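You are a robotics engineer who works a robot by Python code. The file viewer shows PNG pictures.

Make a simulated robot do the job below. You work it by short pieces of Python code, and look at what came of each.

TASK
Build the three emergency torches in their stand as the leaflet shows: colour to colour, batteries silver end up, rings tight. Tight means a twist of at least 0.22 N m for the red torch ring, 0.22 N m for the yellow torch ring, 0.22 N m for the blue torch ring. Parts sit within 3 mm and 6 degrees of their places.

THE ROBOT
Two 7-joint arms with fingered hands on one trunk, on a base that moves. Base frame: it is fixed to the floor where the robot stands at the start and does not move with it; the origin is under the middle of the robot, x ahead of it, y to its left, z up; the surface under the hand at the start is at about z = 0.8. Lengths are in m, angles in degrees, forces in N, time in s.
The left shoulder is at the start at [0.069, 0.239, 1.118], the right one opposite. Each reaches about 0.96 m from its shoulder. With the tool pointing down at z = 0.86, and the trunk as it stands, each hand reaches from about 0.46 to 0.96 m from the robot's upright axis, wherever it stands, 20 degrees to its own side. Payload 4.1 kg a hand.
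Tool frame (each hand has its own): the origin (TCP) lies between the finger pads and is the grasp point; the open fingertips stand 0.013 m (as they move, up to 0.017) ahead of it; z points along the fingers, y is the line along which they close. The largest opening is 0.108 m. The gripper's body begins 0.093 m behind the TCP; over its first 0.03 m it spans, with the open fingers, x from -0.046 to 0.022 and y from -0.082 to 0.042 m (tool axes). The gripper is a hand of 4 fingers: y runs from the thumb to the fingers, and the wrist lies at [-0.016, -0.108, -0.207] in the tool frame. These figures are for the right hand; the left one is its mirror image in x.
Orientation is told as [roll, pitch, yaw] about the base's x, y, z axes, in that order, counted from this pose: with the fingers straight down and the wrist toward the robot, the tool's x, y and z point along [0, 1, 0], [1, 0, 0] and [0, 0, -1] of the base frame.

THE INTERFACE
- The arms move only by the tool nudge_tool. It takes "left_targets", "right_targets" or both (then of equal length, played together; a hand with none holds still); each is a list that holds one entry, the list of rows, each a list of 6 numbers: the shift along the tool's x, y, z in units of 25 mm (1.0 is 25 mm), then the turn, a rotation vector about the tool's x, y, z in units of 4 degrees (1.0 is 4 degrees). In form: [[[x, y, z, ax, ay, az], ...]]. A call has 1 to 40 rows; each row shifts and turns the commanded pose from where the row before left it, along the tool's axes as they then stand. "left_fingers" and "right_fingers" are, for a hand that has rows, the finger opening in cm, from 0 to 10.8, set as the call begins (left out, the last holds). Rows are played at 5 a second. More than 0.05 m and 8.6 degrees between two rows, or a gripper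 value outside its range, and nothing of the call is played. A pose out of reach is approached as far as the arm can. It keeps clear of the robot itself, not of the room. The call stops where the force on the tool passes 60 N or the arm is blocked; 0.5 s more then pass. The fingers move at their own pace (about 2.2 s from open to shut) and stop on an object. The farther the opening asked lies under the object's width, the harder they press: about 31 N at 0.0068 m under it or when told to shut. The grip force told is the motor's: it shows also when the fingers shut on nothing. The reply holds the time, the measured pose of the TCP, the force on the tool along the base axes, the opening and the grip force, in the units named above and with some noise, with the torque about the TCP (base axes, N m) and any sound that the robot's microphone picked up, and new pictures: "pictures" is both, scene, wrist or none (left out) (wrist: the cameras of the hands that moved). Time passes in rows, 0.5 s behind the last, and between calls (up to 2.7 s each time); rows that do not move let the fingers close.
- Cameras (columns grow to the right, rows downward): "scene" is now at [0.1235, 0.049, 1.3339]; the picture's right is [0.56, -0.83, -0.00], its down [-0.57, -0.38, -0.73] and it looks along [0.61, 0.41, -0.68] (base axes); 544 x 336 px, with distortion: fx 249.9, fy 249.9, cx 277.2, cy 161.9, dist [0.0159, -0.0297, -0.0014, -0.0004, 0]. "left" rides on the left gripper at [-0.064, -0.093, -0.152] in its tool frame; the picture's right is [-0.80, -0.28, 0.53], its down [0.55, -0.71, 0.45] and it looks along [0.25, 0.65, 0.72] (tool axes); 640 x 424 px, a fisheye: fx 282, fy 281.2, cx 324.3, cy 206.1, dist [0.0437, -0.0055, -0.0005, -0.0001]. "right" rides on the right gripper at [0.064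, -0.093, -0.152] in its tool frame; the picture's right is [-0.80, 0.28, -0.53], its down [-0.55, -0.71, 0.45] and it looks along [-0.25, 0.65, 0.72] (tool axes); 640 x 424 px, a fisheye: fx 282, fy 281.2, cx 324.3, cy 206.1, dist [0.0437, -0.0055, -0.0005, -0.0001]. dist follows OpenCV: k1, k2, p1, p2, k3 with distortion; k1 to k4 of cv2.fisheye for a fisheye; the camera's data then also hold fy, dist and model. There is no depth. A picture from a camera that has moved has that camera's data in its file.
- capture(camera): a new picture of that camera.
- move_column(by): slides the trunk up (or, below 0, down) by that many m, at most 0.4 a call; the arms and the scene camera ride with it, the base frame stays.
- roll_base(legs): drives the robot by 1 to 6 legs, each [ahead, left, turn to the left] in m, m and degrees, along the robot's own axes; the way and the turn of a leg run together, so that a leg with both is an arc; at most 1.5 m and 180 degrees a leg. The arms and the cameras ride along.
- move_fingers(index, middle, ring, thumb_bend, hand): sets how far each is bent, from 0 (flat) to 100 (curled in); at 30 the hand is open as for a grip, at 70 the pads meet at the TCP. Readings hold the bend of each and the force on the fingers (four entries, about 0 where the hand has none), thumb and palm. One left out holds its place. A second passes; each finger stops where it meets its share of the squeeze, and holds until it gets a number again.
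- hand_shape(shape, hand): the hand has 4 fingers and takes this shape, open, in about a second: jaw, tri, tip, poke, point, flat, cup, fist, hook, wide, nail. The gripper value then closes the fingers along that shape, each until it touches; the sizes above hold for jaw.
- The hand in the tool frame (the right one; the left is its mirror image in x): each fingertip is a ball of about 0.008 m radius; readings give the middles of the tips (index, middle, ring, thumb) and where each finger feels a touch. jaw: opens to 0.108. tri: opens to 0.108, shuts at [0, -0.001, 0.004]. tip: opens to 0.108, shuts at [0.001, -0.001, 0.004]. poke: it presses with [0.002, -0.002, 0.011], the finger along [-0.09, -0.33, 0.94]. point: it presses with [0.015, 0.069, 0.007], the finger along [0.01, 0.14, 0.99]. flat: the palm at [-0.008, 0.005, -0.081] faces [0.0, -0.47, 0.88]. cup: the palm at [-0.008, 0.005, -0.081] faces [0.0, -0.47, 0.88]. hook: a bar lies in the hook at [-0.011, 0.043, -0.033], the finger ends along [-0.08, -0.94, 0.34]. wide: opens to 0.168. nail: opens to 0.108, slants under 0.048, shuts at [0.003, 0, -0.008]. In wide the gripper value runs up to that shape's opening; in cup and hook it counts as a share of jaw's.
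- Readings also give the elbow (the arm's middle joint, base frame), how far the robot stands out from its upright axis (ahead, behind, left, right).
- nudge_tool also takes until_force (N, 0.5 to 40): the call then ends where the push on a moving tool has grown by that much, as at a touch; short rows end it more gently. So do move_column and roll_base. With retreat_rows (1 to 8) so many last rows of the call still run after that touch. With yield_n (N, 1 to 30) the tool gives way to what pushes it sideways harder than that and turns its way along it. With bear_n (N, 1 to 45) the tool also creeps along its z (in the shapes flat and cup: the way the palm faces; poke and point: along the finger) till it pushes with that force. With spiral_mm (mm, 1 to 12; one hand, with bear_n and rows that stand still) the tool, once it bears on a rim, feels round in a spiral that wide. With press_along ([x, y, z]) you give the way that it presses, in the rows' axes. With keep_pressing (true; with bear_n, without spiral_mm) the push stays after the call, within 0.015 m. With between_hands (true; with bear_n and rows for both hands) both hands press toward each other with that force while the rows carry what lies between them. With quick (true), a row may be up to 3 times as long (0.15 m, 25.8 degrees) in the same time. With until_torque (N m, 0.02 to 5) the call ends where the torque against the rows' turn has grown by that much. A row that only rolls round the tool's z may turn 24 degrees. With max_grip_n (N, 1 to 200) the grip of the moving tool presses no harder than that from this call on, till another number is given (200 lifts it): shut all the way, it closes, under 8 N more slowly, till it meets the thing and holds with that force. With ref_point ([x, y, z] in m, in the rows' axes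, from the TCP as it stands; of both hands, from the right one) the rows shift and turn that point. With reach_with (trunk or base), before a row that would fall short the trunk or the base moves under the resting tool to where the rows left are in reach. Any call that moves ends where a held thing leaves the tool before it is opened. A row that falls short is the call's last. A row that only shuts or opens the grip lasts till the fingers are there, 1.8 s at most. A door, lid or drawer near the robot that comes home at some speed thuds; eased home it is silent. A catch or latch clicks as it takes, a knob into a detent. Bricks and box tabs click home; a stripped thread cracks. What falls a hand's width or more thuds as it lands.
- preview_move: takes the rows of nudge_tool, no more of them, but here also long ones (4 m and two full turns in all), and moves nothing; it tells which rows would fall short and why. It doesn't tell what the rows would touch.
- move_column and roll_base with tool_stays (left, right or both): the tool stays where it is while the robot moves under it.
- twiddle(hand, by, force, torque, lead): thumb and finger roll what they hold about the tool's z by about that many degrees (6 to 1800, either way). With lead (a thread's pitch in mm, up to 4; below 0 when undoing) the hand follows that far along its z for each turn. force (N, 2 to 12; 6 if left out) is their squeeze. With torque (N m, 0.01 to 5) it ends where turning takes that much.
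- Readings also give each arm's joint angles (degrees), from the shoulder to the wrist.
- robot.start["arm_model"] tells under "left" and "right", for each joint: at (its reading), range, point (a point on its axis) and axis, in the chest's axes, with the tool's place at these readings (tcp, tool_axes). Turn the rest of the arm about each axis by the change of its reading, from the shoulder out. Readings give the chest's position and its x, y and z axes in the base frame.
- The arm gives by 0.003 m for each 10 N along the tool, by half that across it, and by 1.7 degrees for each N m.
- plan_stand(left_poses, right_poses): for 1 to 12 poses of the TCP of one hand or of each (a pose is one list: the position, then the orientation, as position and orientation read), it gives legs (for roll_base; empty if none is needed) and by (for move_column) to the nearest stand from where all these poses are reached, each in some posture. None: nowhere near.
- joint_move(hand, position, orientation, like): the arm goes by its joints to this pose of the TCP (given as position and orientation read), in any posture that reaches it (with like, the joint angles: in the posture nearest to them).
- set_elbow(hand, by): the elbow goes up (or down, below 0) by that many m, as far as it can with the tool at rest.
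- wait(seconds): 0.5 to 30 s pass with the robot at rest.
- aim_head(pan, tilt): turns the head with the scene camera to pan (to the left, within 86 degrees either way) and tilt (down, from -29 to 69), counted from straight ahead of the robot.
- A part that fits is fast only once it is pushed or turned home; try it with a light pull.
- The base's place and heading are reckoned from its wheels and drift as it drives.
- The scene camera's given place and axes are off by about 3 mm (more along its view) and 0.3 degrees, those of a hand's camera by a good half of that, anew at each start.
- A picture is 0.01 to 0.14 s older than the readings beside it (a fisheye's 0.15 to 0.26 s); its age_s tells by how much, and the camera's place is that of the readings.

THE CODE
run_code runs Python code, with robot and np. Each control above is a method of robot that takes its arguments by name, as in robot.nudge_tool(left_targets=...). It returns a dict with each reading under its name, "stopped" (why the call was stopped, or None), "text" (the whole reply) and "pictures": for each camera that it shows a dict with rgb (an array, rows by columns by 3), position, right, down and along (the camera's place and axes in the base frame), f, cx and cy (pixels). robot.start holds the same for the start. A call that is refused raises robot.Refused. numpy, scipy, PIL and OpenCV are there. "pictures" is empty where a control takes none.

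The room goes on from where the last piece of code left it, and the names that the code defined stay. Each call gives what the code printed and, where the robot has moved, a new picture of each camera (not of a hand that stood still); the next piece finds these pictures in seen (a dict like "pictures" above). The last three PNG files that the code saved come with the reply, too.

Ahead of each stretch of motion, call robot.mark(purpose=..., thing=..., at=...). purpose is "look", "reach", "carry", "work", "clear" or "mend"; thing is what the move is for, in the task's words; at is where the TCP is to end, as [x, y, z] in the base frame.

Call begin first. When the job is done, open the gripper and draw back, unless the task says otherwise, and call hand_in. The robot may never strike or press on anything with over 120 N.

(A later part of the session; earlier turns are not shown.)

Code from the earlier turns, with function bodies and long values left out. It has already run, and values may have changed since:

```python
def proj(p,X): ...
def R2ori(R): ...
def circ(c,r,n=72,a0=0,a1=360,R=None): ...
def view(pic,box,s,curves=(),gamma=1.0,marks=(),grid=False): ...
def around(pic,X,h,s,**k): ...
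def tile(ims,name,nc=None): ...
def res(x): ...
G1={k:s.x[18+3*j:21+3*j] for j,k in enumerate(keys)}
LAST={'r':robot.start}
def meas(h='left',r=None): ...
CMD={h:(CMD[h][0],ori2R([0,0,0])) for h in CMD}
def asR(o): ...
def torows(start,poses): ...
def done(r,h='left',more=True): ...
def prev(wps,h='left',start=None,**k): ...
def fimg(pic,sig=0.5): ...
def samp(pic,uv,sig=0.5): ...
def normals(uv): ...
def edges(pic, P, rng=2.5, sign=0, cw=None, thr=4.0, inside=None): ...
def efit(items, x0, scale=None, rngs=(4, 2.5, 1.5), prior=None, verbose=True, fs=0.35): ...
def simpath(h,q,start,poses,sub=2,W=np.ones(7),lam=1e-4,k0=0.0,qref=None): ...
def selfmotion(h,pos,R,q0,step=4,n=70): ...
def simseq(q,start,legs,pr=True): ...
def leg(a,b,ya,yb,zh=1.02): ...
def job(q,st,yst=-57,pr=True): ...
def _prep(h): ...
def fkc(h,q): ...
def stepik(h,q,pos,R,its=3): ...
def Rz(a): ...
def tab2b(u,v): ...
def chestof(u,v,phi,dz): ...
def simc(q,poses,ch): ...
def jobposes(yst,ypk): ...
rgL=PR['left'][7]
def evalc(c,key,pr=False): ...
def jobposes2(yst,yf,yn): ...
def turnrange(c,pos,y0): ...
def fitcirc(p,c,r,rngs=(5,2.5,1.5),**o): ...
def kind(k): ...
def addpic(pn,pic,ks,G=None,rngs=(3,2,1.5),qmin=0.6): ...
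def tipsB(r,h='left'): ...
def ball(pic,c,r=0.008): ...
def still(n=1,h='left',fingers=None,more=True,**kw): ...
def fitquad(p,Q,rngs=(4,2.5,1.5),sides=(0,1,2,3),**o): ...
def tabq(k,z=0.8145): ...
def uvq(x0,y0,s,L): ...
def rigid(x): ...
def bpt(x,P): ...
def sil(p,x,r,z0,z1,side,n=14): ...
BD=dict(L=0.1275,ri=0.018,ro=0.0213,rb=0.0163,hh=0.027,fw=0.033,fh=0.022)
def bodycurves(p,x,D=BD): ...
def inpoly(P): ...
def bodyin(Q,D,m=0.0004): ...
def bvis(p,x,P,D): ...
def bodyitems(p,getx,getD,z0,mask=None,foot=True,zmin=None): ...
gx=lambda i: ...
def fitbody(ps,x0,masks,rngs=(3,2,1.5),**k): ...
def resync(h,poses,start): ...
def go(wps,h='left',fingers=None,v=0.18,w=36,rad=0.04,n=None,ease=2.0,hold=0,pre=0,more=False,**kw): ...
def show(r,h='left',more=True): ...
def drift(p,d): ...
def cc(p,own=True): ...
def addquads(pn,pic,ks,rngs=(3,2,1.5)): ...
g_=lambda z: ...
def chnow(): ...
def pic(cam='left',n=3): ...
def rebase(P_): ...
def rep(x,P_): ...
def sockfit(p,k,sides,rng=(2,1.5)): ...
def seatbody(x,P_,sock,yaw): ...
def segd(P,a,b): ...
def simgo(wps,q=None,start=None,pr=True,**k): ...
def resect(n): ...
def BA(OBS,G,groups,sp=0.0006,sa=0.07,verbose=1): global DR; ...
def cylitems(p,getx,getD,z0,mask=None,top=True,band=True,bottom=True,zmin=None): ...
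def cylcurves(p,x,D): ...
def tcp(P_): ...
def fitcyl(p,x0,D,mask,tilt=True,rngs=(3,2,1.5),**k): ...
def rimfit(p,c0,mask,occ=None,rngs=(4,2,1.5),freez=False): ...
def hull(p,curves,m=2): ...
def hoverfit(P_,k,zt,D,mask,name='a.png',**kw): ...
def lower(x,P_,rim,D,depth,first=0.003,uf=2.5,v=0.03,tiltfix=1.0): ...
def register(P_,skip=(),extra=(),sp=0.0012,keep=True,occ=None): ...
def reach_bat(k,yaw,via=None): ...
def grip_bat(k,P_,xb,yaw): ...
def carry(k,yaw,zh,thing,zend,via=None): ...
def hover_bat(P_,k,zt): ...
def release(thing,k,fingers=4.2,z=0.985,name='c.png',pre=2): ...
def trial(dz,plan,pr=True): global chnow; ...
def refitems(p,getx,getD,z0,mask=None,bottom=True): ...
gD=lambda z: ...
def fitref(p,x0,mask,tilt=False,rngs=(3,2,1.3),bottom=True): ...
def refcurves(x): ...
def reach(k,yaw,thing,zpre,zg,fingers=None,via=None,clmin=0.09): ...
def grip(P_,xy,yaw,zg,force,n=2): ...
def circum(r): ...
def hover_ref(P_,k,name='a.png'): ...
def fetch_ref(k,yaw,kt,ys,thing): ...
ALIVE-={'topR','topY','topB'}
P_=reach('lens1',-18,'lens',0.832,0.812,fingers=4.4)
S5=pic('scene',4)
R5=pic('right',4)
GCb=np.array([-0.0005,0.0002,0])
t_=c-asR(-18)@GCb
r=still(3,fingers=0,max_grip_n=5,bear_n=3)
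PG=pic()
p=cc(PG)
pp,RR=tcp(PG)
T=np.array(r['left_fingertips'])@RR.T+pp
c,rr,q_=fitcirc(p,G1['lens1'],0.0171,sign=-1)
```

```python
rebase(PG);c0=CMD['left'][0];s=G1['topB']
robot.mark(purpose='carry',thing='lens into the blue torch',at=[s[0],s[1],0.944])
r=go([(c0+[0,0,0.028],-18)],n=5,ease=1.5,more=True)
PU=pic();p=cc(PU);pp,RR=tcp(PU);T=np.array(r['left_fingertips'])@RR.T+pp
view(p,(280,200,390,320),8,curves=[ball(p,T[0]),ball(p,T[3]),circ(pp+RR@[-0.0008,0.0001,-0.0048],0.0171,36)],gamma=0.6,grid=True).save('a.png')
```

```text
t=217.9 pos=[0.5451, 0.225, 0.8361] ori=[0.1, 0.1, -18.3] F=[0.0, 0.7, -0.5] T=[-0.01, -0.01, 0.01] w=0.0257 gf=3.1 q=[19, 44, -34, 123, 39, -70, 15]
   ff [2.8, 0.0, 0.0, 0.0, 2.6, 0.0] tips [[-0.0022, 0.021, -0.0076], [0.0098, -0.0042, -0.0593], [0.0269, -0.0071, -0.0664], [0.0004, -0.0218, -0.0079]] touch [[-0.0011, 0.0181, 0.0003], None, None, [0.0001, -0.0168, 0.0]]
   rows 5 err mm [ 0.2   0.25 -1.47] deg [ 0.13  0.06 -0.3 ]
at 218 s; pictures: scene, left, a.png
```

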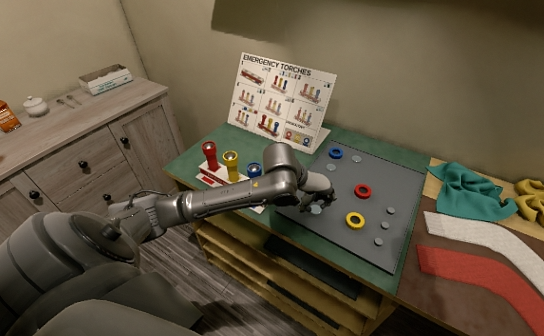

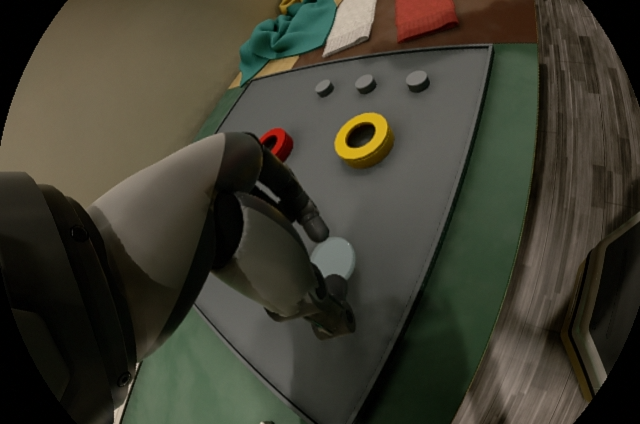

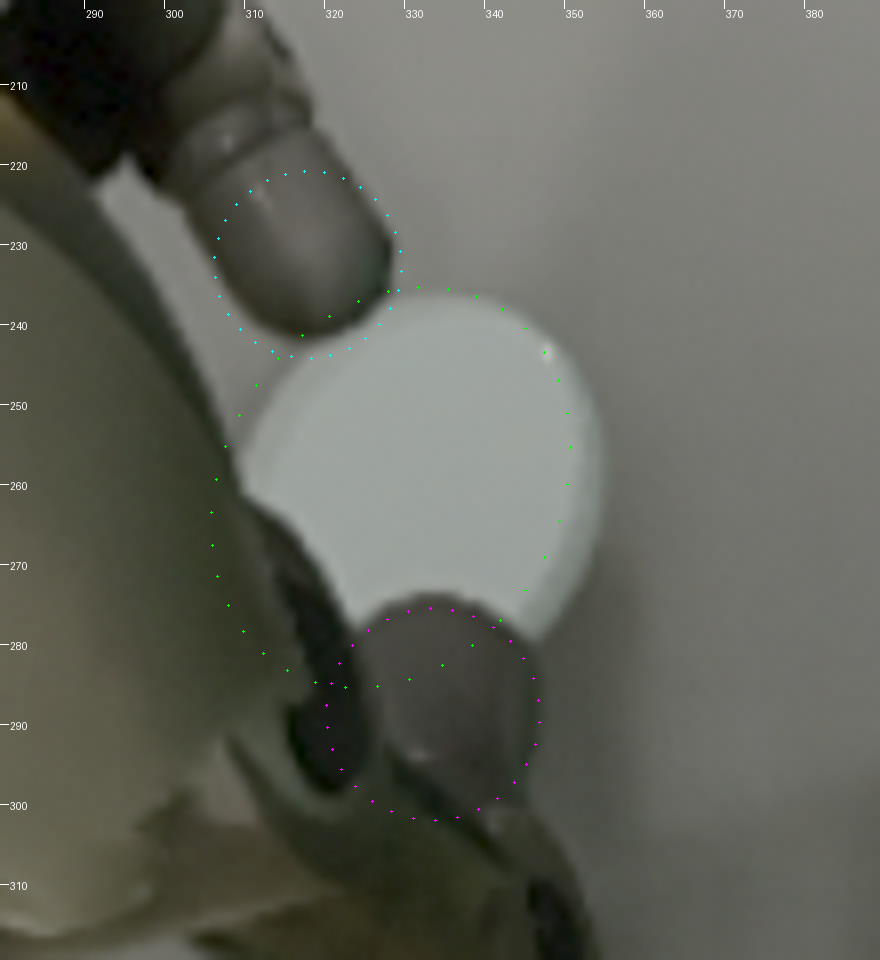

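```python
def carry2(k,yaw,zh,thing,zend,ztr,v=0.17):
    s=G1[k];t_=s-asR(yaw)@GCb;c=CMD['left'][0]
    robot.mark(purpose='carry',thing=thing,at=[t_[0],t_[1],zend])
    d=np.linalg.norm(c[:2]-t_[:2]);y0=R2ori(CMD['left'][1])[2]
    wps=[([c[0],c[1],ztr-0.05 if d>0.3 else ztr],y0),([t_[0],t_[1],ztr],yaw),([t_[0],t_[1],zh],yaw)]
    if d>0.3:
        m=t_[:2]+(c[:2]-t_[:2])*0.6;wps.insert(1,([m[0],m[1],ztr],y0*0.6+yaw*0.4))
    e,Q,cl,_=simgo(wps,rad=0.04);assert e<0.002 and cl>0.088
    go(wps,rad=0.04,v=v,hold=1,more=True)
    return pic()
GCb=np.array([-0.001,0.0003,0])
PH=carry2('topB',-35,0.953,'lens into the blue torch',0.944,0.98)
register(PH,keep=False,occ=inpoly([(300,225),(400,225),(420,320),(300,320)]))
p=cc(PH);pp,RR=tcp(PH);print(pp)
lc=pp+RR@[-0.001,0.0003,-0.003]
view(p,(290,210,400,310),10,curves=[circ(lc,0.0171,36),circ(lc-[0,0,0.0035],0.0171,36),circ(G1['topB'],0.018,36),circ(G1['topB'],0.0215,36)],gamma=0.8,grid=True).save('a.png')
```

```text
sim q [  9.  68.  -3. 122.  88. -72. -21.] err 0.0000 margins [ 75.  67. 114.  11.  76.  33. 150.] q2max 69 elbow zmin 0.97 arm axis to torch 0.136
t=221.7 pos=[0.4398, 0.3859, 0.9499] ori=[0.1, -0.1, -35.2] F=[0.9, 0.6, -0.7] T=[0.02, 0.01, -0.01] w=0.0249 gf=2.9 q=[9, 67, -2, 122, 87, -72, -22]
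   ff [2.8, 0.0, 0.1, 0.0, 2.9, 0.1] tips [[-0.0008, 0.0197, -0.0073], [0.01, -0.0043, -0.0578], [0.0277, -0.0063, -0.0658], [0.0007, -0.0219, -0.0084]] touch [[-0.0029, 0.0182, 0.0008], None, None, [-0.0033, -0.0174, 0.0]]
   rows 14 err mm [ 0.87 -0.1  -3.1 ] deg [ 0.02 -0.14 -0.2 ]
   reg [ 0.4  0.1 -0.8] [0.04 0.01 0.01] rms 0.55 ['ringR', 'ringY', 'tB']
[0.4387 0.3862 0.9514]
at 222 s; pictures: scene, left, a.png
```

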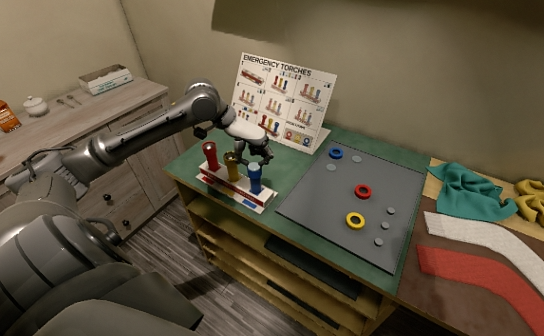

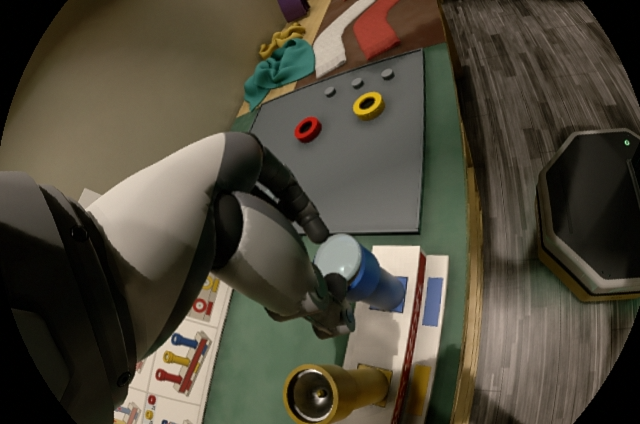

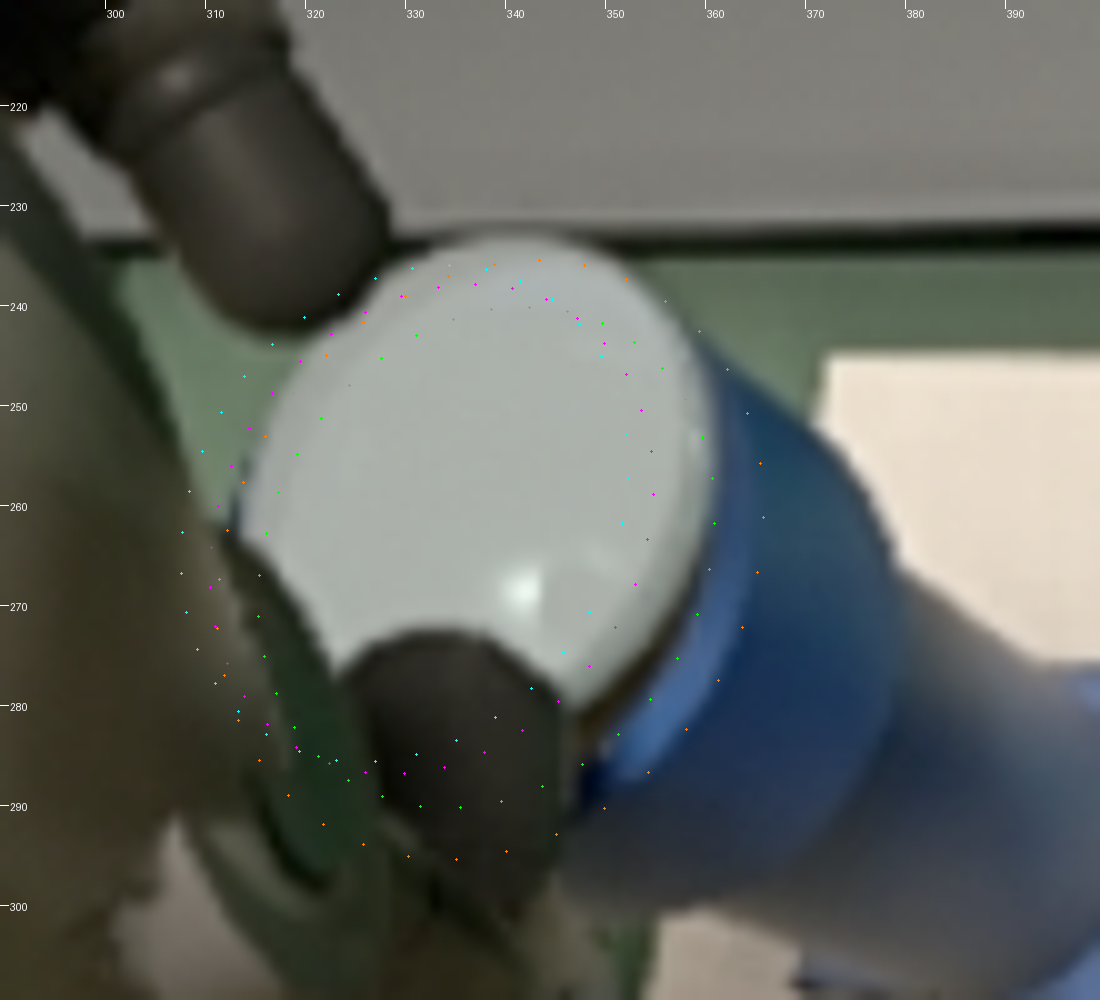

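```python
HMn=inpoly([(0,0),(240,100),(310,190),(331,228),(330,238),(322,245),(310,246),(308,258),(318,266),(324,273),(330,269),(340,270),(349,278),(349,300),(360,330),(340,345),(270,345),(0,424)])
LN=dict(r=0.0171,h=0.0035)
def lensitems(p,getx,z0,mask):
    x=getx(z0);its=[];R=rigid(x);c=(p['position']-x[:3])@R;a=np.degrees(np.arctan2(c[1],c[0]))
    def add(fn,**o):
        v=mask(proj(p,fn(z0)))
        if v.sum()>=3: its.append((p,fn,dict(mask=lambda uv,v=v:v,thr=2,**o)))
    add(lambda z:bpt(getx(z),circ([0,0,0],LN['r'],40,a+95,a+265)),sign=-1,inside=lambda z:getx(z)[:3])
    add(lambda z:bpt(getx(z),circ([0,0,-LN['h']],LN['r'],40,a-85,a+85)),sign=-1,inside=lambda z:getx(z)[:3])
    return its
def fitlens(p,x0,mask,tilt=True,rngs=(5,3,1.5),ts=8):
    gx_=(lambda z:np.r_[z[0],z[1],x0[2],z[2],z[3],0]) if tilt else (lambda z:np.r_[z[0],z[1],x0[2],0,0,0])
    z=np.r_[x0[:2],x0[3:5]] if tilt else np.array(x0[:2])
    for rep_ in range(2):
        z=efit(lensitems(p,gx_,z,mask),z,rngs=rngs if rep_==0 else (1.5,),scale=[1e-3,1e-3,1e-2,1e-2][:len(z)],verbose=rep_==1,prior=(lambda z:np.degrees(z[2:])/ts*0.3) if tilt else None)
    return gx_(z)
def lenscurves(x): return [bpt(x,circ([0,0,0],LN['r'],36)),bpt(x,circ([0,0,-LN['h']],LN['r'],36))]
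def headfit(p,c0,mask,occ,rngs=(3,1.5)):
    gx_=lambda z:np.r_[z[0],z[1],c0[2],0,0,0];z=np.array(c0[:2])
    for rep_ in range(2):
        its=[]
        x=gx_(z);c=p['position']-x[:3];a=np.degrees(np.arctan2(c[1],c[0]))
        def add(fn,**o):
            uv=proj(p,fn(z));v=mask(uv)&occ(uv)
            if v.sum()>=3: its.append((p,fn,dict(mask=lambda uv,v=v:v,thr=2,**o)))
        add(lambda z:bpt(gx_(z),circ([0,0,0],BD['ro'],60)),inside=lambda z:gx_(z)[:3])
        add(lambda z:bpt(gx_(z),circ([0,0,0],BD['ri'],60)),inside=lambda z:gx_(z)[:3],sign=1)
        for s_ in(-1,1):
            add(lambda z,s_=s_:sil(p,gx_(z),BD['ro'],-0.004,-BD['hh']+0.002,s_,14))
            add(lambda z,s_=s_:sil(p,gx_(z),BD['rb'],-BD['hh']-0.025,-0.09,s_,14),wt=0.6)
        z=efit(its,z,rngs=rngs if rep_==0 else (1.5,),verbose=rep_==1)
    return np.r_[z,c0[2]]
ALIVE|={'topR','topY','topB'};ALIVE-={'lens1'}
occ=inpoly([(300,225),(400,225),(420,320),(300,320)])
x=fitlens(p,np.r_[pp+RR@[-0.0055,0.0003,-0.002],0,0,0],HMn)
c=headfit(p,G1['topB'],HMn,hull(p,lenscurves(x),1.5));print(c,G1['topB'])
register(PH,skip=['topB'],extra=[('topB',proj(p,c)[0])],occ=occ,keep=False);p=cc(PH);pp,RR=tcp(PH)
for zt in (-0.003,-0.002,-0.001):
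    x=fitlens(p,np.r_[pp+RR@[-0.0055,0.0003,zt],0,0,0],HMn);print(zt,'in tool',RR.T@(x[:3]-pp),'tilt in tool',np.degrees(RR.T@np.r_[x[3:5],0]),x[:3])
    x0=fitlens(p,np.r_[pp+RR@[-0.0055,0.0003,zt],0,0,0],HMn,tilt=False);print('   level',RR.T@(x0[:3]-pp),x0[:3])
c=headfit(p,G1['topB'],HMn,hull(p,lenscurves(x),1.5));print(c,pp)
S5=pic('scene',6);R5=pic('right',4)
tile([view(p,(290,210,400,310),9,curves=lenscurves(x)+[circ(c,0.018,36),circ(c,0.0215,36)],gamma=0.8),around(cc(S5),pp,16,28,gamma=0.7)],'a.png')
around(cc(R5),pp,20,20,gamma=0.7).save('b.png')
```

```text
fit n=50 med=0.10 in=1.00
   fit n=60 med=0.23 in=0.90
[0.4391 0.3854 0.9435] [0.4386 0.385  0.9435]
   reg [ 0.2 -0.2 -1.3] [0.04 0.05 0.  ] rms 0.58 ['ringR', 'ringY', 'tB', 'topB']
   fit n=49 med=0.11 in=1.00
-0.003 in tool [-0.0056 -0.0004 -0.003 ] tilt in tool [ 2.3739 -2.4183 -0.0017] [0.4352 0.3816 0.954 ]
   fit n=44 med=0.27 in=0.75
   level [-0.0054 -0.0002 -0.003 ] [0.4354 0.3816 0.954 ]
   fit n=50 med=0.10 in=1.00
-0.002 in tool [-0.0053  0.0003 -0.002 ] tilt in tool [ 1.8247 -2.0064 -0.0013] [0.4359 0.3815 0.953 ]
   fit n=47 med=0.23 in=0.83
   level [-0.0052  0.0004 -0.002 ] [0.436  0.3815 0.953 ]
   fit n=50 med=0.10 in=1.00
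-0.001 in tool [-0.005   0.0009 -0.001 ] tilt in tool [ 1.1853 -1.7823 -0.0008] [0.4365 0.3813 0.952 ]
   fit n=47 med=0.20 in=0.83
   level [-0.0049  0.001  -0.001 ] [0.4366 0.3813 0.952 ]
   fit n=59 med=0.21 in=0.93
[0.4388 0.3852 0.9435] [0.4387 0.3859 0.951 ]
at 222 s; pictures: a.png, b.png
```

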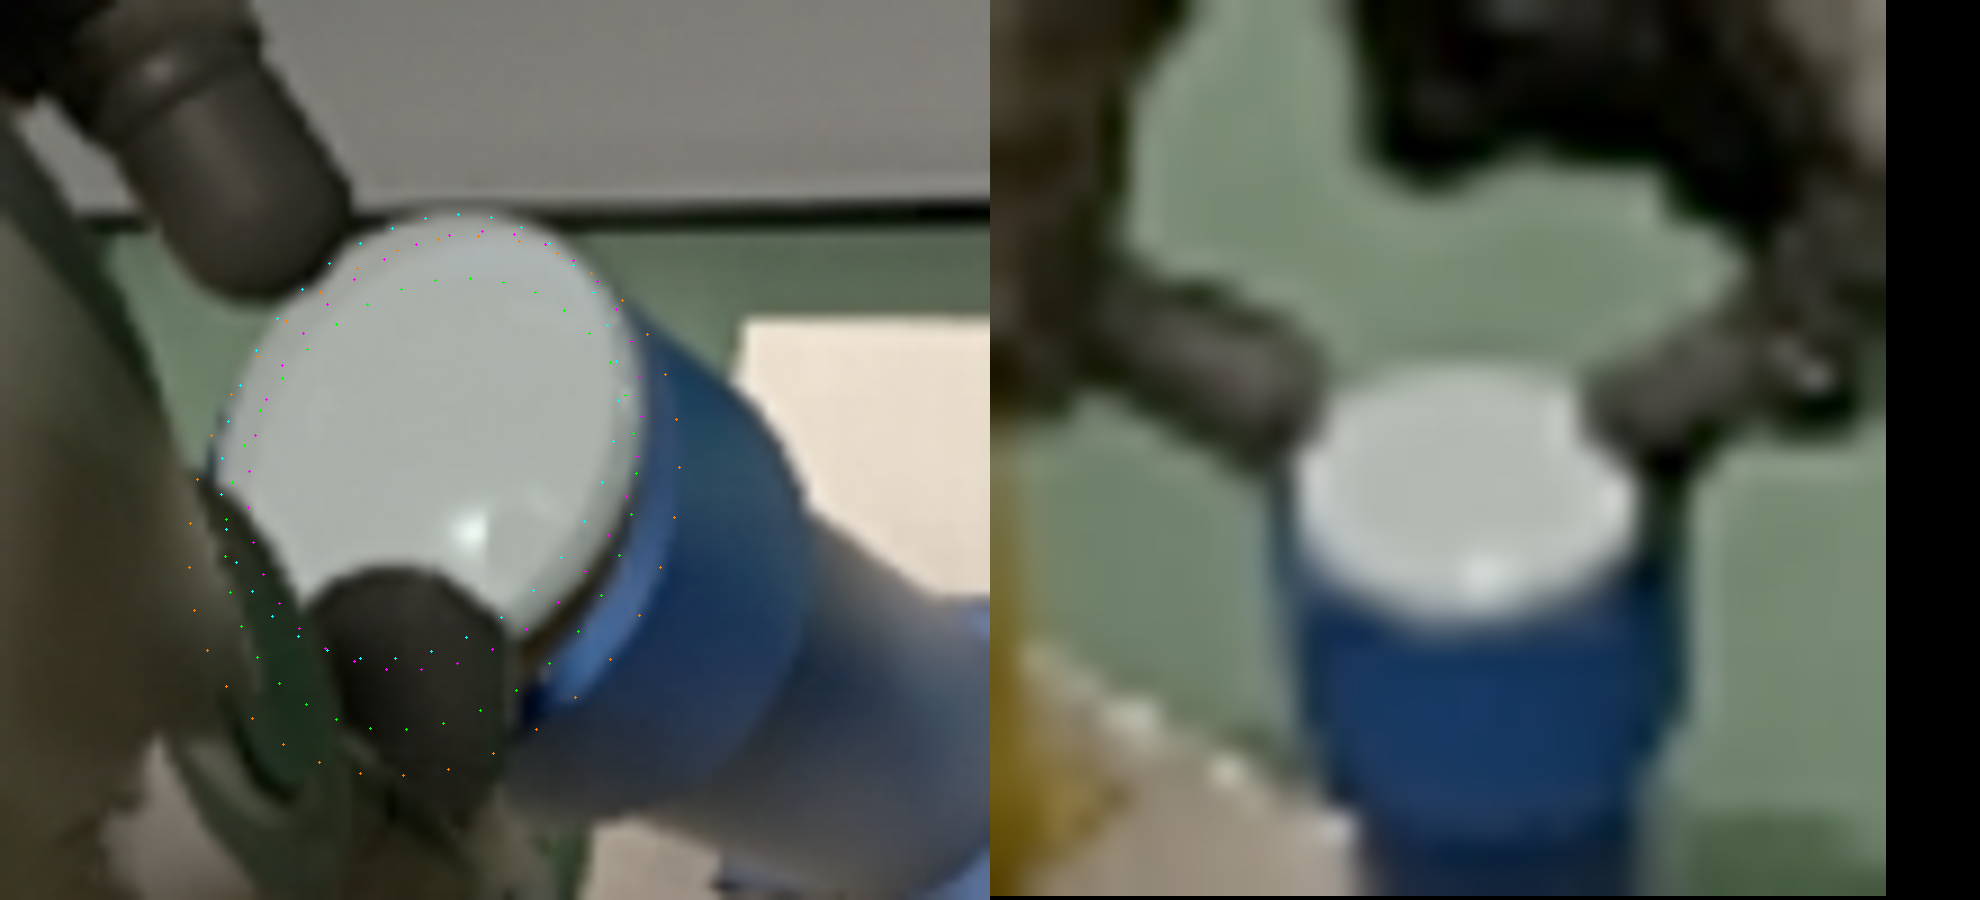

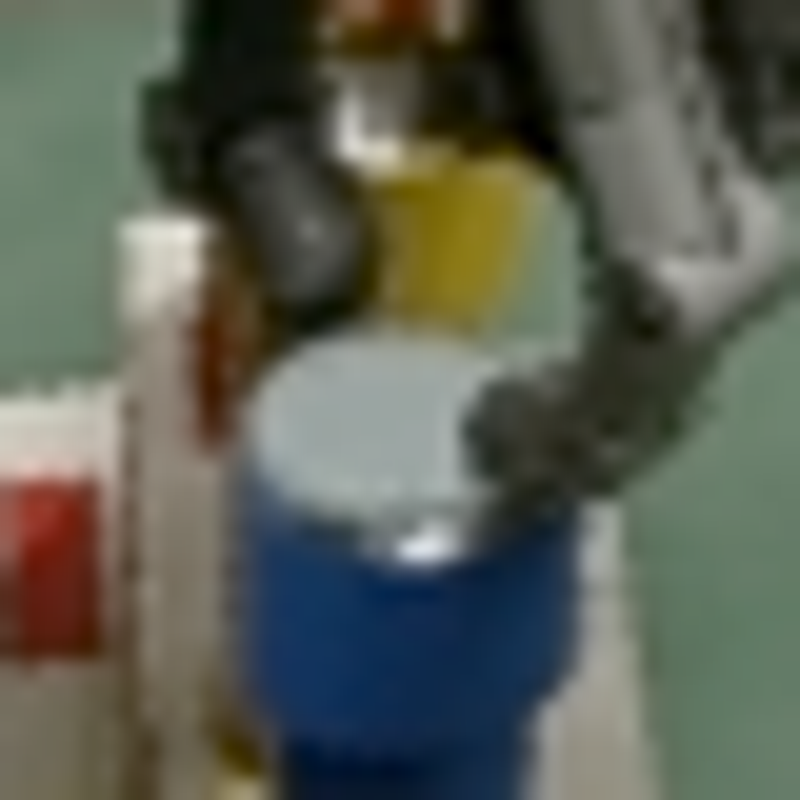

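```python
x=fitlens(p,np.r_[pp+RR@[-0.0055,0.0003,-0.002],0,0,0],HMn)
rim=c+RR@np.array([0.0005,0,0])
r=lower(x,PH,rim,LN,0.003,first=0.003,uf=2,v=0.02,tiltfix=0);show(r)
def lenslook(k,zt=-0.002,x_=-0.005,name='a.png'):
    P_=pic();register(P_,skip=[k],keep=False,occ=occ);p=cc(P_);pp,RR=tcp(P_)
    x=fitlens(p,np.r_[pp+RR@[x_,0.0003,zt],0,0,0],HMn)
    c=headfit(p,G1[k],HMn,hull(p,lenscurves(x),1.5))
    register(P_,skip=[k],extra=[(k,proj(p,c)[0])],occ=occ,keep=False);p=cc(P_);pp,RR=tcp(P_)
    x=fitlens(p,np.r_[pp+RR@[x_,0.0003,zt],0,0,0],HMn);c=headfit(p,G1[k],HMn,hull(p,lenscurves(x),1.5))
    print('   tcp',pp,'lens in tool',RR.T@(x[:3]-pp),'tilt',np.degrees(x[3:5]).round(1),'lens',x[:3],'rim',c,'shift mm',((c-x[:3])[:2]*1e3).round(2))
    S_=pic('scene',3)
    tile([view(p,(290,210,400,310),8,curves=lenscurves(x)+[circ(c,0.018,36),circ(c,0.0215,36)],gamma=0.8),around(cc(S_),c,16,25,gamma=0.7)],name)
    return P_,x,c
PX,x,rim=lenslook('topB')
```

```text
fit n=50 med=0.10 in=1.00
t=223.2 pos=[0.444, 0.3892, 0.9441] ori=[0.1, -0.2, -35.2] F=[-0.4, -0.7, 0.1] T=[-0.03, -0.01, -0.01] w=0.0249 gf=3.3 q=[9, 66, -4, 120, 87, -72, -23]
   STOP stopped in row 4 (left hand): the force on the tool changed by as much as was asked; the commanded pose now lies on the row's line, as far along as the tool got
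   rows 4 err mm [ 1.95 -0.89  0.07] deg [ 0.   -0.25  0.05]
   depth reached mm 0.9
t=223.2 pos=[0.444, 0.3892, 0.9441] ori=[0.1, -0.2, -35.2] F=[-0.4, -0.7, 0.1] T=[-0.03, -0.01, -0.01] w=0.0249 gf=3.3 q=[9, 66, -4, 120, 87, -72, -23]
   STOP stopped in row 4 (left hand): the force on the tool changed by as much as was asked; the commanded pose now lies on the row's line, as far along as the tool got
   ff [3.1, 0.0, 0.0, 0.1, 2.8, 0.1] tips [[-0.0008, 0.0197, -0.0073], [0.01, -0.0043, -0.0578], [0.0277, -0.0063, -0.0658], [-0.0007, -0.0221, -0.009]] touch [[-0.005, 0.0178, 0.0008], None, None, [-0.0053, -0.0184, 0.0005]]
   reg [ 0.1 -0.5  0.1] [0.   0.01 0.03] rms 0.40 ['ringR', 'ringY', 'tB']
   fit n=51 med=0.19 in=0.96
   fit n=69 med=0.21 in=0.87
   reg [-0.1 -0.7 -0.5] [-0.02  0.06  0.02] rms 0.50 ['ringR', 'ringY', 'tB', 'topB']
   fit n=51 med=0.19 in=0.96
   fit n=72 med=0.23 in=0.86
   tcp [0.4436 0.3899 0.9429] lens in tool [-0.0065 -0.0002 -0.002 ] tilt [ 6.2 -1.1] lens [0.4397 0.3847 0.9449] rim [0.4389 0.3852 0.9435] shift mm [-0.86  0.49]
at 223 s; pictures: scene, left, a.png
```

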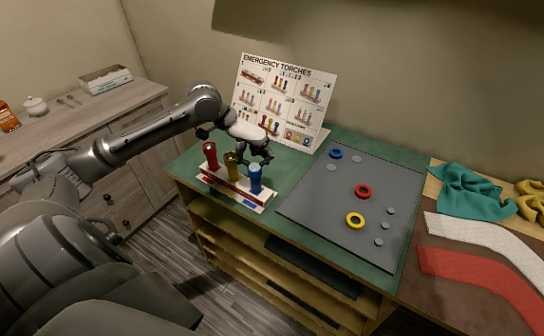

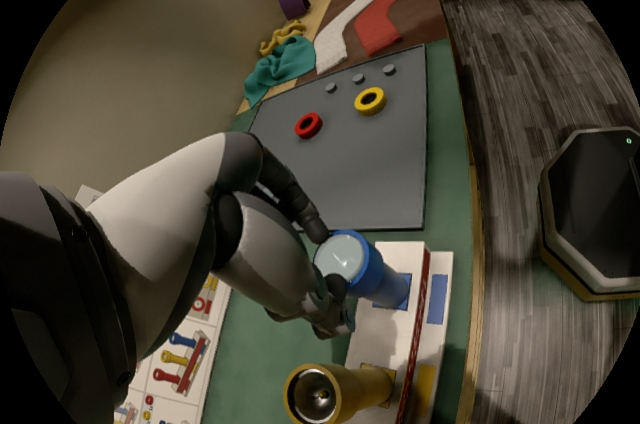

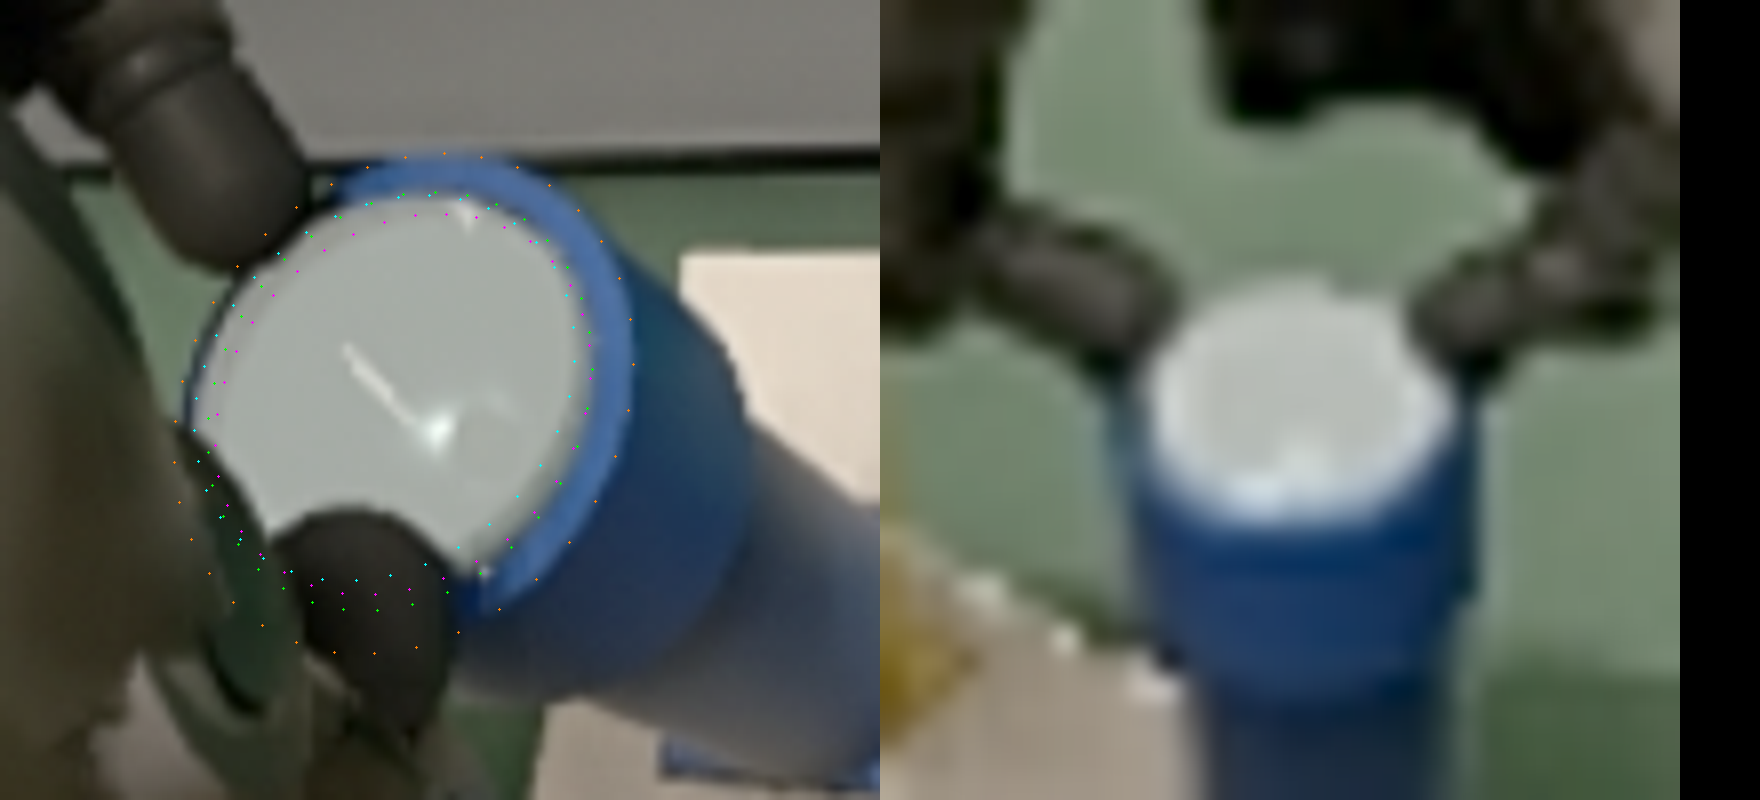

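```python
rebase(PX)
def release2(thing,k,fingers,z,name='c.png',pre=2):
    c=CMD['left'][0];robot.mark(purpose='clear',thing=thing,at=[c[0],c[1],z])
    r=go([([c[0],c[1],z],CMD['left'][1])],fingers=fingers,pre=pre,ease=1.5,v=0.12,hold=1)
    P_=pic();register(P_,skip=[k],keep=False,sp=0.003);S_=pic('scene',4);R_=pic('right',4)
    tile([around(cc(P_),G1[k],36,9,gamma=0.7),around(cc(S_),G1[k],13,25,gamma=0.7),around(cc(R_),G1[k],13,25,gamma=0.7)],name);return P_
PB4_=release2('lens in the blue torch','topB',4.4,0.975)
```

```text
t=225.7 pos=[0.4428, 0.3908, 0.9749] ori=[0.1, -0.1, -35.2] F=[0.1, 0.7, 0.0] T=[-0.01, 0.0, -0.01] w=0.0446 gf=0.1 q=[11, 69, -1, 122, 90, -74, -21]
   rows 6 err mm [-0.83  0.93 -0.1 ] deg [ 0.1  -0.04  0.02]
   reg [ 0.6 -0.8 -0.3] [0.01 0.01 0.02] rms 0.56 ['ringR', 'ringY', 'tB']
at 226 s; pictures: scene, left, c.png
```

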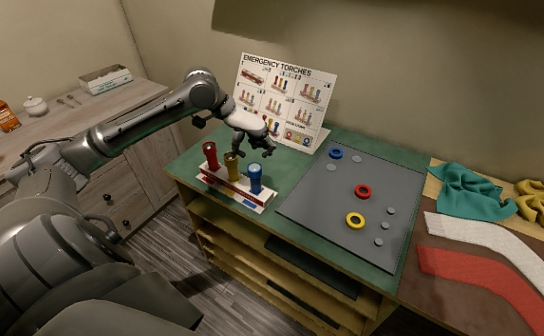

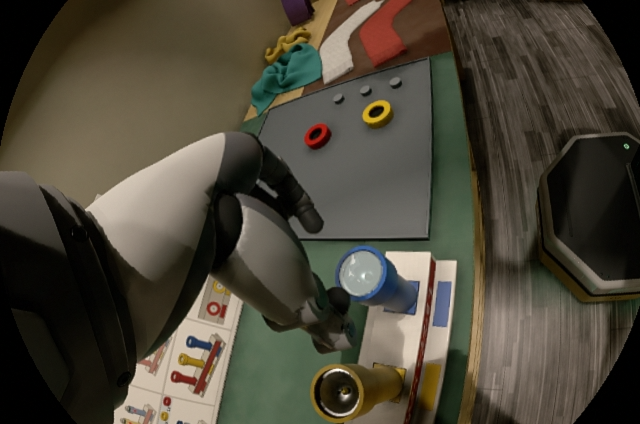

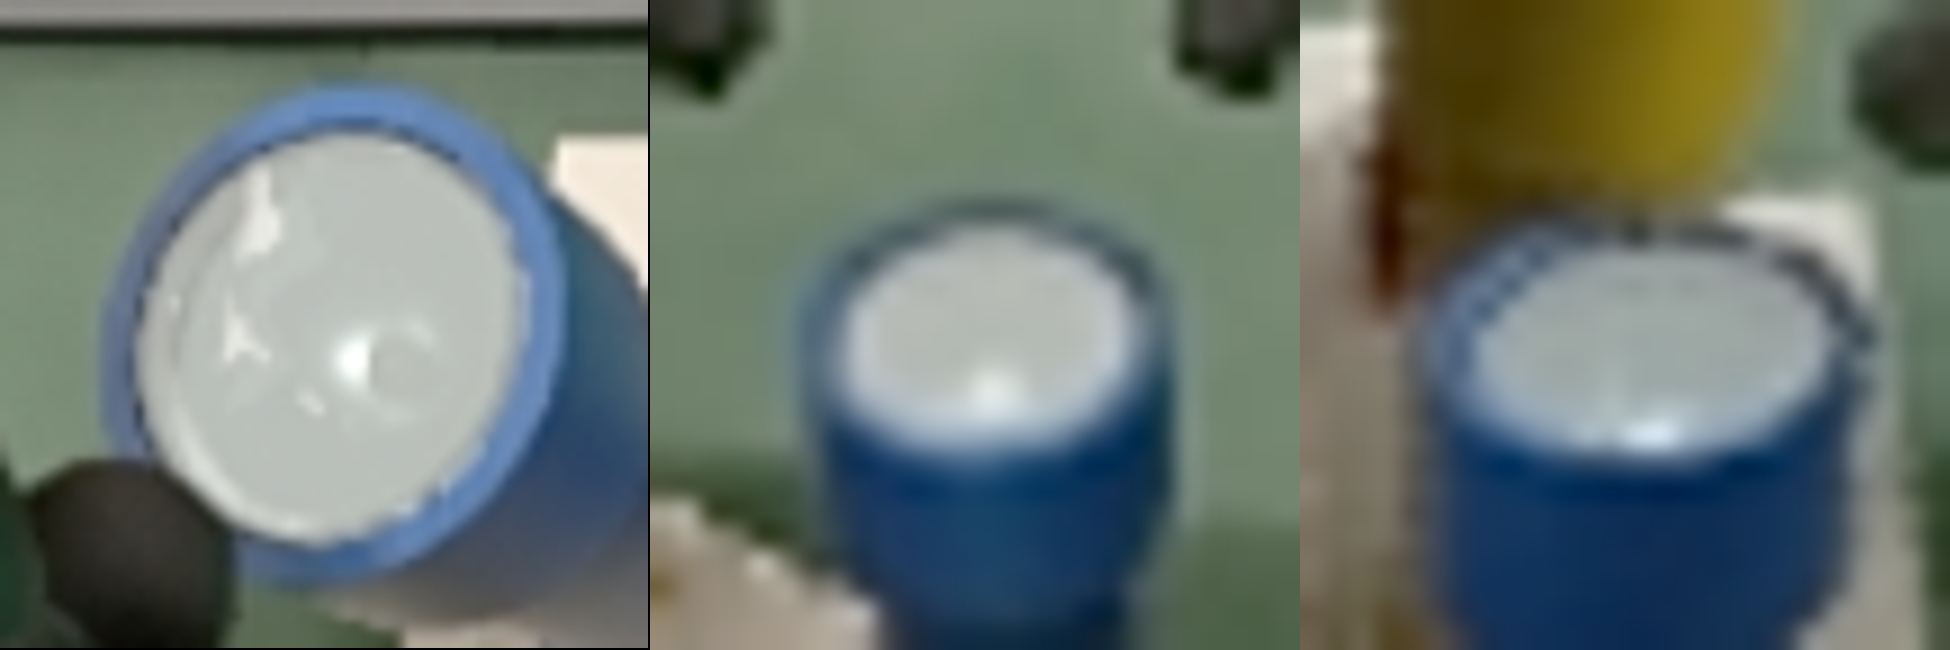

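```python
for k in ('lens2','lens3'):
    b=G1[k]
    for y in (-30,-15,0,15,35,50):
        print(k,y,end='');simgo([([b[0],b[1],0.95],y),([b[0],b[1],0.808],y)],v=0.22)
print(LAST['r']['left_elbow'])
```

```text
lens2 -30   sim q [ 46.  34. -33.  68.  68. -61. -30.] err 0.0000 margins [ 79.  57. 114.  23.  75.  40. 142.] q2max 68 elbow zmin 1.03 arm axis to torch 0.075
lens2 -15   sim q [ 42.  34. -35.  75.  55. -58.  -7.] err 0.0000 margins [ 79.  57. 112.  23.  75.  41. 153.] q2max 68 elbow zmin 1.01 arm axis to torch 0.067
lens2 0   sim q [ 40.  33. -36.  78.  41. -58.  15.] err 0.0000 margins [ 79.  56. 111.  23.  76.  41. 153.] q2max 68 elbow zmin 1.00 arm axis to torch 0.067
lens2 15   sim q [ 39.  32. -38.  80.  28. -62.  34.] err 0.0000 margins [ 78.  55. 109.  23.  76.  37. 136.] q2max 68 elbow zmin 0.99 arm axis to torch 0.075
lens2 35   sim q [ 40.  29. -40.  78.  17. -71.  57.] err 0.0000 margins [ 78.  52. 107.  23.  76.  28. 115.] q2max 68 elbow zmin 0.99 arm axis to torch 0.092
lens2 50   sim q [ 42.  26. -42.  75.  12. -79.  72.] err 0.0000 margins [ 78.  49. 105.  22.  76.  20. 100.] q2max 68 elbow zmin 0.99 arm axis to torch 0.107
lens3 -30   sim q [ 70.  16. -45.  16.  89. -53. -54.] err 0.0299 margins [ 79.  39. 101.  14.  75.  39. 118.] q2max 68 elbow zmin 1.07 arm axis to torch 0.163
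lens3 -15   sim q [ 64.  18. -38.  29.  66. -49. -27.] err 0.0002 margins [ 79.  41. 109.  23.  75.  40. 145.] q2max 68 elbow zmin 1.07 arm axis to torch 0.156
lens3 0   sim q [ 58.  20. -40.  43.  48. -48.   4.] err 0.0001 margins [ 79.  43. 107.  23.  75.  41. 153.] q2max 68 elbow zmin 1.06 arm axis to torch 0.148
lens3 15   sim q [ 56.  19. -42.  46.  33. -51.  28.] err 0.0000 margins [ 79.  42. 105.  23.  76.  40. 142.] q2max 68 elbow zmin 1.05 arm axis to torch 0.145
lens3 35   sim q [ 57.  16. -45.  43.  21. -58.  54.] err 0.0001 margins [ 79.  39. 102.  23.  76.  36. 118.] q2max 68 elbow zmin 1.05 arm axis to torch 0.142
lens3 50   sim q [ 60.  12. -47.  35.  17. -62.  69.] err 0.0001 margins [ 78.  35. 100.  23.  76.  30. 103.] q2max 68 elbow zmin 1.04 arm axis to torch 0.141
[0.0259, 0.4508, 1.0994]
at 226 s; pictures: none, as the robot has not moved
```

```python
def selfm(q,step=5,n=14):
    p0,R0_,_,_=fkc('left',q);out=[];ch=chnow()
    for s in (-1,1):
        qq=q.copy();pv=None;L=[]
        for i in range(n):
            p,Rt,P,A=fkc('left',qq);J=np.vstack([np.cross(A,p-P).T,0.3*A.T]);v=np.linalg.svd(J)[2][-1];v=v*s if pv is None else v*np.sign(v@pv);pv=v
            qq,e,P=stepik('left',qq+step*v,p0,R0_)
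            if e>1e-3 or (np.minimum(qq-rgL[:,0],rgL[:,1]-qq)<4).any():break
            L.append((qq.copy(),ch[1]@P[3]+ch[0]))
        out=L[::-1] if s<0 else out+L
    return out
q0=np.array(LAST['r']['left_joint angles']);b=G1['lens2']
for qq,el in selfm(q0)[::2]:
    if el[2]>1.09:
        print(qq.round(0),el.round(3),end='');simgo([([b[0],b[1],0.95],-10),([b[0],b[1],0.808],-10)],q=qq,v=0.22)
e,Q,cl,st=simgo([([b[0],b[1],0.95],-10),([b[0],b[1],0.88],-10)],v=0.22);ch=chnow();print(ch[1]@fkc('left',Q[-1])[2][3]+ch[0])
for qq,el in selfm(Q[-1])[::2]:
    if el[2]>1.03:
        print(qq.round(0),el.round(3),end='');e,Q2,cl,st2=simgo([([b[0],b[1],0.808],-10)],q=qq,start=st,v=0.22)
        s=G1['topY'];simgo([([b[0],b[1],0.95],-10),([s[0],s[1],0.98],-35),([s[0],s[1],0.944],-35)],q=Q2[-1],start=st2)
```

```text
[ 11.  74.  -6. 122.  92. -67. -21.] [0.023 0.462 1.13 ]   sim q [ 42.  36. -39.  76.  52. -55.   2.] err 0.0000 margins [ 80.  59. 108.  23.  73.  45. 153.] q2max 73 elbow zmin 1.02 arm axis to torch 0.070
[ 13.  80. -11. 122.  95. -61. -21.] [0.02  0.468 1.163]   sim q [ 44.  38. -42.  77.  54. -53.   4.] err 0.0000 margins [ 81.  61. 105.  23.  70.  48. 153.] q2max 78 elbow zmin 1.03 arm axis to torch 0.074
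[ 16.  84. -17. 122.  98. -56. -22.] [0.02  0.472 1.193]   sim q [ 45.  39. -46.  77.  55. -51.   6.] err 0.0000 margins [ 84.  62. 101.  23.  68.  50. 152.] q2max 83 elbow zmin 1.04 arm axis to torch 0.078
[ 19.  88. -23. 122. 100. -51. -23.] [0.022 0.474 1.219]   sim q [ 46.  41. -49.  77.  56. -50.   8.] err 0.0000 margins [ 87.  61.  98.  23.  66.  53. 151.] q2max 86 elbow zmin 1.05 arm axis to torch 0.082
[ 24.  91. -30. 122. 102. -48. -24.] [0.025 0.474 1.241]   sim q [ 47.  42. -52.  77.  58. -48.   9.] err 0.0000 margins [ 92.  58.  95.  23.  64.  55. 151.] q2max 89 elbow zmin 1.06 arm axis to torch 0.087
[ 29.  94. -37. 122. 104. -44. -25.] [0.029 0.474 1.259]   sim q [ 49.  44. -56.  78.  59. -45.  11.] err 0.0000 margins [ 97.  55.  91.  22.  62.  58. 150.] q2max 92 elbow zmin 1.07 arm axis to torch 0.092
[ 35.  95. -45. 122. 106. -42. -25.] [0.032 0.473 1.273]   sim q [ 51.  45. -60.  78.  60. -43.  13.] err 0.0000 margins [102.  53.  87.  22.  60.  61. 149.] q2max 94 elbow zmin 1.08 arm axis to torch 0.099
   sim q [ 44.  38. -33.  83.  52. -65.   4.] err 0.0000 margins [ 79.  61. 114.  23.  76.  41. 153.] q2max 68 elbow zmin 1.03 arm axis to torch 0.108
[0.2853 0.3653 1.0339]
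[ 45.  40. -36.  83.  54. -63.   6.] [0.284 0.373 1.044]   sim q [ 42.  36. -38.  76.  52. -56.   2.] err 0.0000 margins [108.  59. 109.  61. 111.  53. 167.] q2max 39 elbow zmin 1.02 arm axis to torch 0.069
   sim q [  4.  76.  -1. 110. 100. -67. -37.] err 0.0000 margins [ 70.  59. 109.  33.  62.  45. 135.] q2max 78 elbow zmin 1.02 arm axis to torch 0.074
[ 48.  43. -43.  84.  57. -59.   9.] [0.282 0.388 1.064]   sim q [ 44.  39. -45.  77.  55. -52.   6.] err 0.0000 margins [110.  62. 102.  61. 108.  57. 163.] q2max 43 elbow zmin 1.04 arm axis to torch 0.077
   sim q [  7.  86. -12. 110. 108. -57. -40.] err 0.0000 margins [ 73.  60. 102.  33.  55.  50. 132.] q2max 87 elbow zmin 1.04 arm axis to torch 0.083
[ 50.  46. -50.  84.  60. -54.  12.] [0.281 0.4   1.086]   sim q [ 47.  42. -52.  77.  57. -48.   9.] err 0.0000 margins [113.  65.  95.  60. 105.  61. 160.] q2max 46 elbow zmin 1.05 arm axis to torch 0.086
   sim q [ 15.  93. -25. 110. 115. -49. -44.] err 0.0000 margins [ 81.  53.  96.  32.  49.  55. 128.] q2max 94 elbow zmin 1.06 arm axis to torch 0.092
[ 54.  49. -57.  85.  62. -50.  15.] [0.283 0.409 1.109]   sim q [ 50.  44. -59.  78.  60. -44.  12.] err 0.0000 margins [116.  67.  88.  60. 102.  66. 157.] q2max 48 elbow zmin 1.07 arm axis to torch 0.096
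   sim q [ 25.  96. -39. 110. 119. -45. -47.] err 0.0000 margins [ 91.  50.  89.  32.  44.  60. 125.] q2max 97 elbow zmin 1.08 arm axis to torch 0.102
[ 57.  51. -64.  85.  65. -46.  18.] [0.285 0.415 1.131]   sim q [ 53.  47. -66.  78.  62. -40.  15.] err 0.0000 margins [113.  70.  81.  60. 100.  70. 154.] q2max 51 elbow zmin 1.09 arm axis to torch 0.106
   sim q [ 35.  98. -50. 110. 122. -42. -49.] err 0.0000 margins [101.  48.  82.  32.  41.  64. 123.] q2max 99 elbow zmin 1.10 arm axis to torch 0.112
[ 61.  53. -71.  85.  67. -42.  20.] [0.29  0.42  1.153]   sim q [ 57.  48. -73.  78.  64. -36.  19.] err 0.0000 margins [110.  71.  74.  59.  98.  74. 152.] q2max 52 elbow zmin 1.11 arm axis to torch 0.116
   sim q [ 43.  99. -60. 110. 125. -41. -51.] err 0.0000 margins [105.  47.  75.  32.  39.  69. 121.] q2max 100 elbow zmin 1.12 arm axis to torch 0.122
[ 65.  54. -78.  86.  69. -37.  23.] [0.295 0.421 1.174]   sim q [ 60.  49. -80.  79.  65. -32.  22.] err 0.0000 margins [105.  72.  67.  59.  96.  78. 149.] q2max 54 elbow zmin 1.13 arm axis to torch 0.125
   sim q [ 51. 100. -69. 110. 127. -39. -52.] err 0.0000 margins [101.  46.  68.  32.  37.  73. 120.] q2max 101 elbow zmin 1.14 arm axis to torch 0.132
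at 226 s; pictures: none, as the robot has not moved
```

```python
b=G1['lens2'];robot.mark(purpose='reach',thing='lens',at=[b[0],b[1],0.809])
r=done(robot.set_elbow(hand='left',by=0.17),more=False);print(r['left_elbow'])
def lensdown(k,yaw,off=0.0008):
    global GCb
    GCb=np.array([-0.0005+off,0.0002,0])
    P_=reach(k,yaw,'lens',0.832,0.809,clmin=0.088)
    p=cc(P_);c,rr,q_=fitcirc(p,G1[k],0.0171,sign=-1);print(c,rr,q_,G1[k],tcp(P_)[0])
    assert np.linalg.norm(c-G1[k])<0.003 and q_>0.6
    rebase(P_);t_=c-asR(yaw)@GCb
    r=go([([t_[0],t_[1],0.823],yaw),([t_[0],t_[1],0.805],yaw)],v=0.025,rad=0.003,ease=1,until_force=3,more=True)
    PG=pic();register(PG,skip=[k],keep=False);p=cc(PG);pp,RR=tcp(PG);T=np.array(r['left_fingertips'])@RR.T+pp
    c,rr,q_=fitcirc(p,G1[k],0.0171,sign=-1);print(c,rr,q_,pp,'lens in tool',RR.T@(c-pp))
    view(p,(280,200,390,320),5,curves=[ball(p,T[0]),ball(p,T[3]),circ(c,rr,36)],gamma=0.6,grid=True).save('a.png');return PG,c
PG,c=lensdown('lens2',-10)
```

```text
t=227.1 pos=[0.4431, 0.3903, 0.9754] ori=[0.1, -0.1, -35.2] F=[0.6, 0.1, -0.6] T=[0.02, 0.01, 0.0] w=0.0446 gf=0.1 q=[35, 95, -43, 122, 106, -43, -25]
[0.0336, 0.4739, 1.2739]
   sim q [ 51.  45. -60.  78.  60. -43.  13.] err 0.0000 margins [101.  53.  87.  22.  60.  59. 149.] q2max 94 elbow zmin 1.08 arm axis to torch 0.098
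t=230.6 pos=[0.7268, 0.3415, 0.8316] ori=[-0.2, 0.2, -10.3] F=[-0.5, 0.0, -0.3] T=[-0.03, 0.01, -0.02] w=0.0446 gf=0.0 q=[51, 46, -59, 80, 61, -45, 13]
   rows 13 err mm [-0.5   0.82 -0.4 ] deg [-0.16  0.23 -0.3 ]
   reg [-0.3 -1.5  0.7] [-0.02 -0.02  0.01] rms 0.18 ['ringR']
[0.7275 0.3415 0.8143] 0.017297030436394484 0.8125 [0.7275 0.3409 0.8143] [0.7263 0.3408 0.8328]
t=232.6 pos=[0.7279, 0.3413, 0.8092] ori=[0.2, -0.1, -9.8] F=[1.0, 0.0, 2.6] T=[-0.02, -0.05, 0.02] w=0.0447 gf=0.2 q=[50, 45, -59, 78, 59, -43, 14]
   STOP stopped in row 7 (left hand): the force on the tool changed by as much as was asked; the commanded pose now lies on the row's line, as far along as the tool got
   ff [1.4, 0.1, 0.0, 0.0, 0.0, 0.0] tips [[-0.0002, 0.0294, -0.0083], [0.0101, -0.0036, -0.0513], [0.0271, -0.0079, -0.06], [0.0016, -0.0315, -0.0087]] touch [[-0.0043, 0.0274, 0.0016], None, None, None]
   rows 7 err mm [0.64 0.02 0.  ] deg [ 0.18 -0.13  0.2 ]
   reg [ 0.3 -0.5  0.6] [-0.01 -0.    0.01] rms 0.09 ['ringR']
[0.7279 0.3403 0.8143] 0.017114946505693986 0.6666666666666666 [0.727  0.3415 0.8089] lens in tool [-0.001   0.0011 -0.0054]
at 233 s; pictures: scene, left, a.png
```

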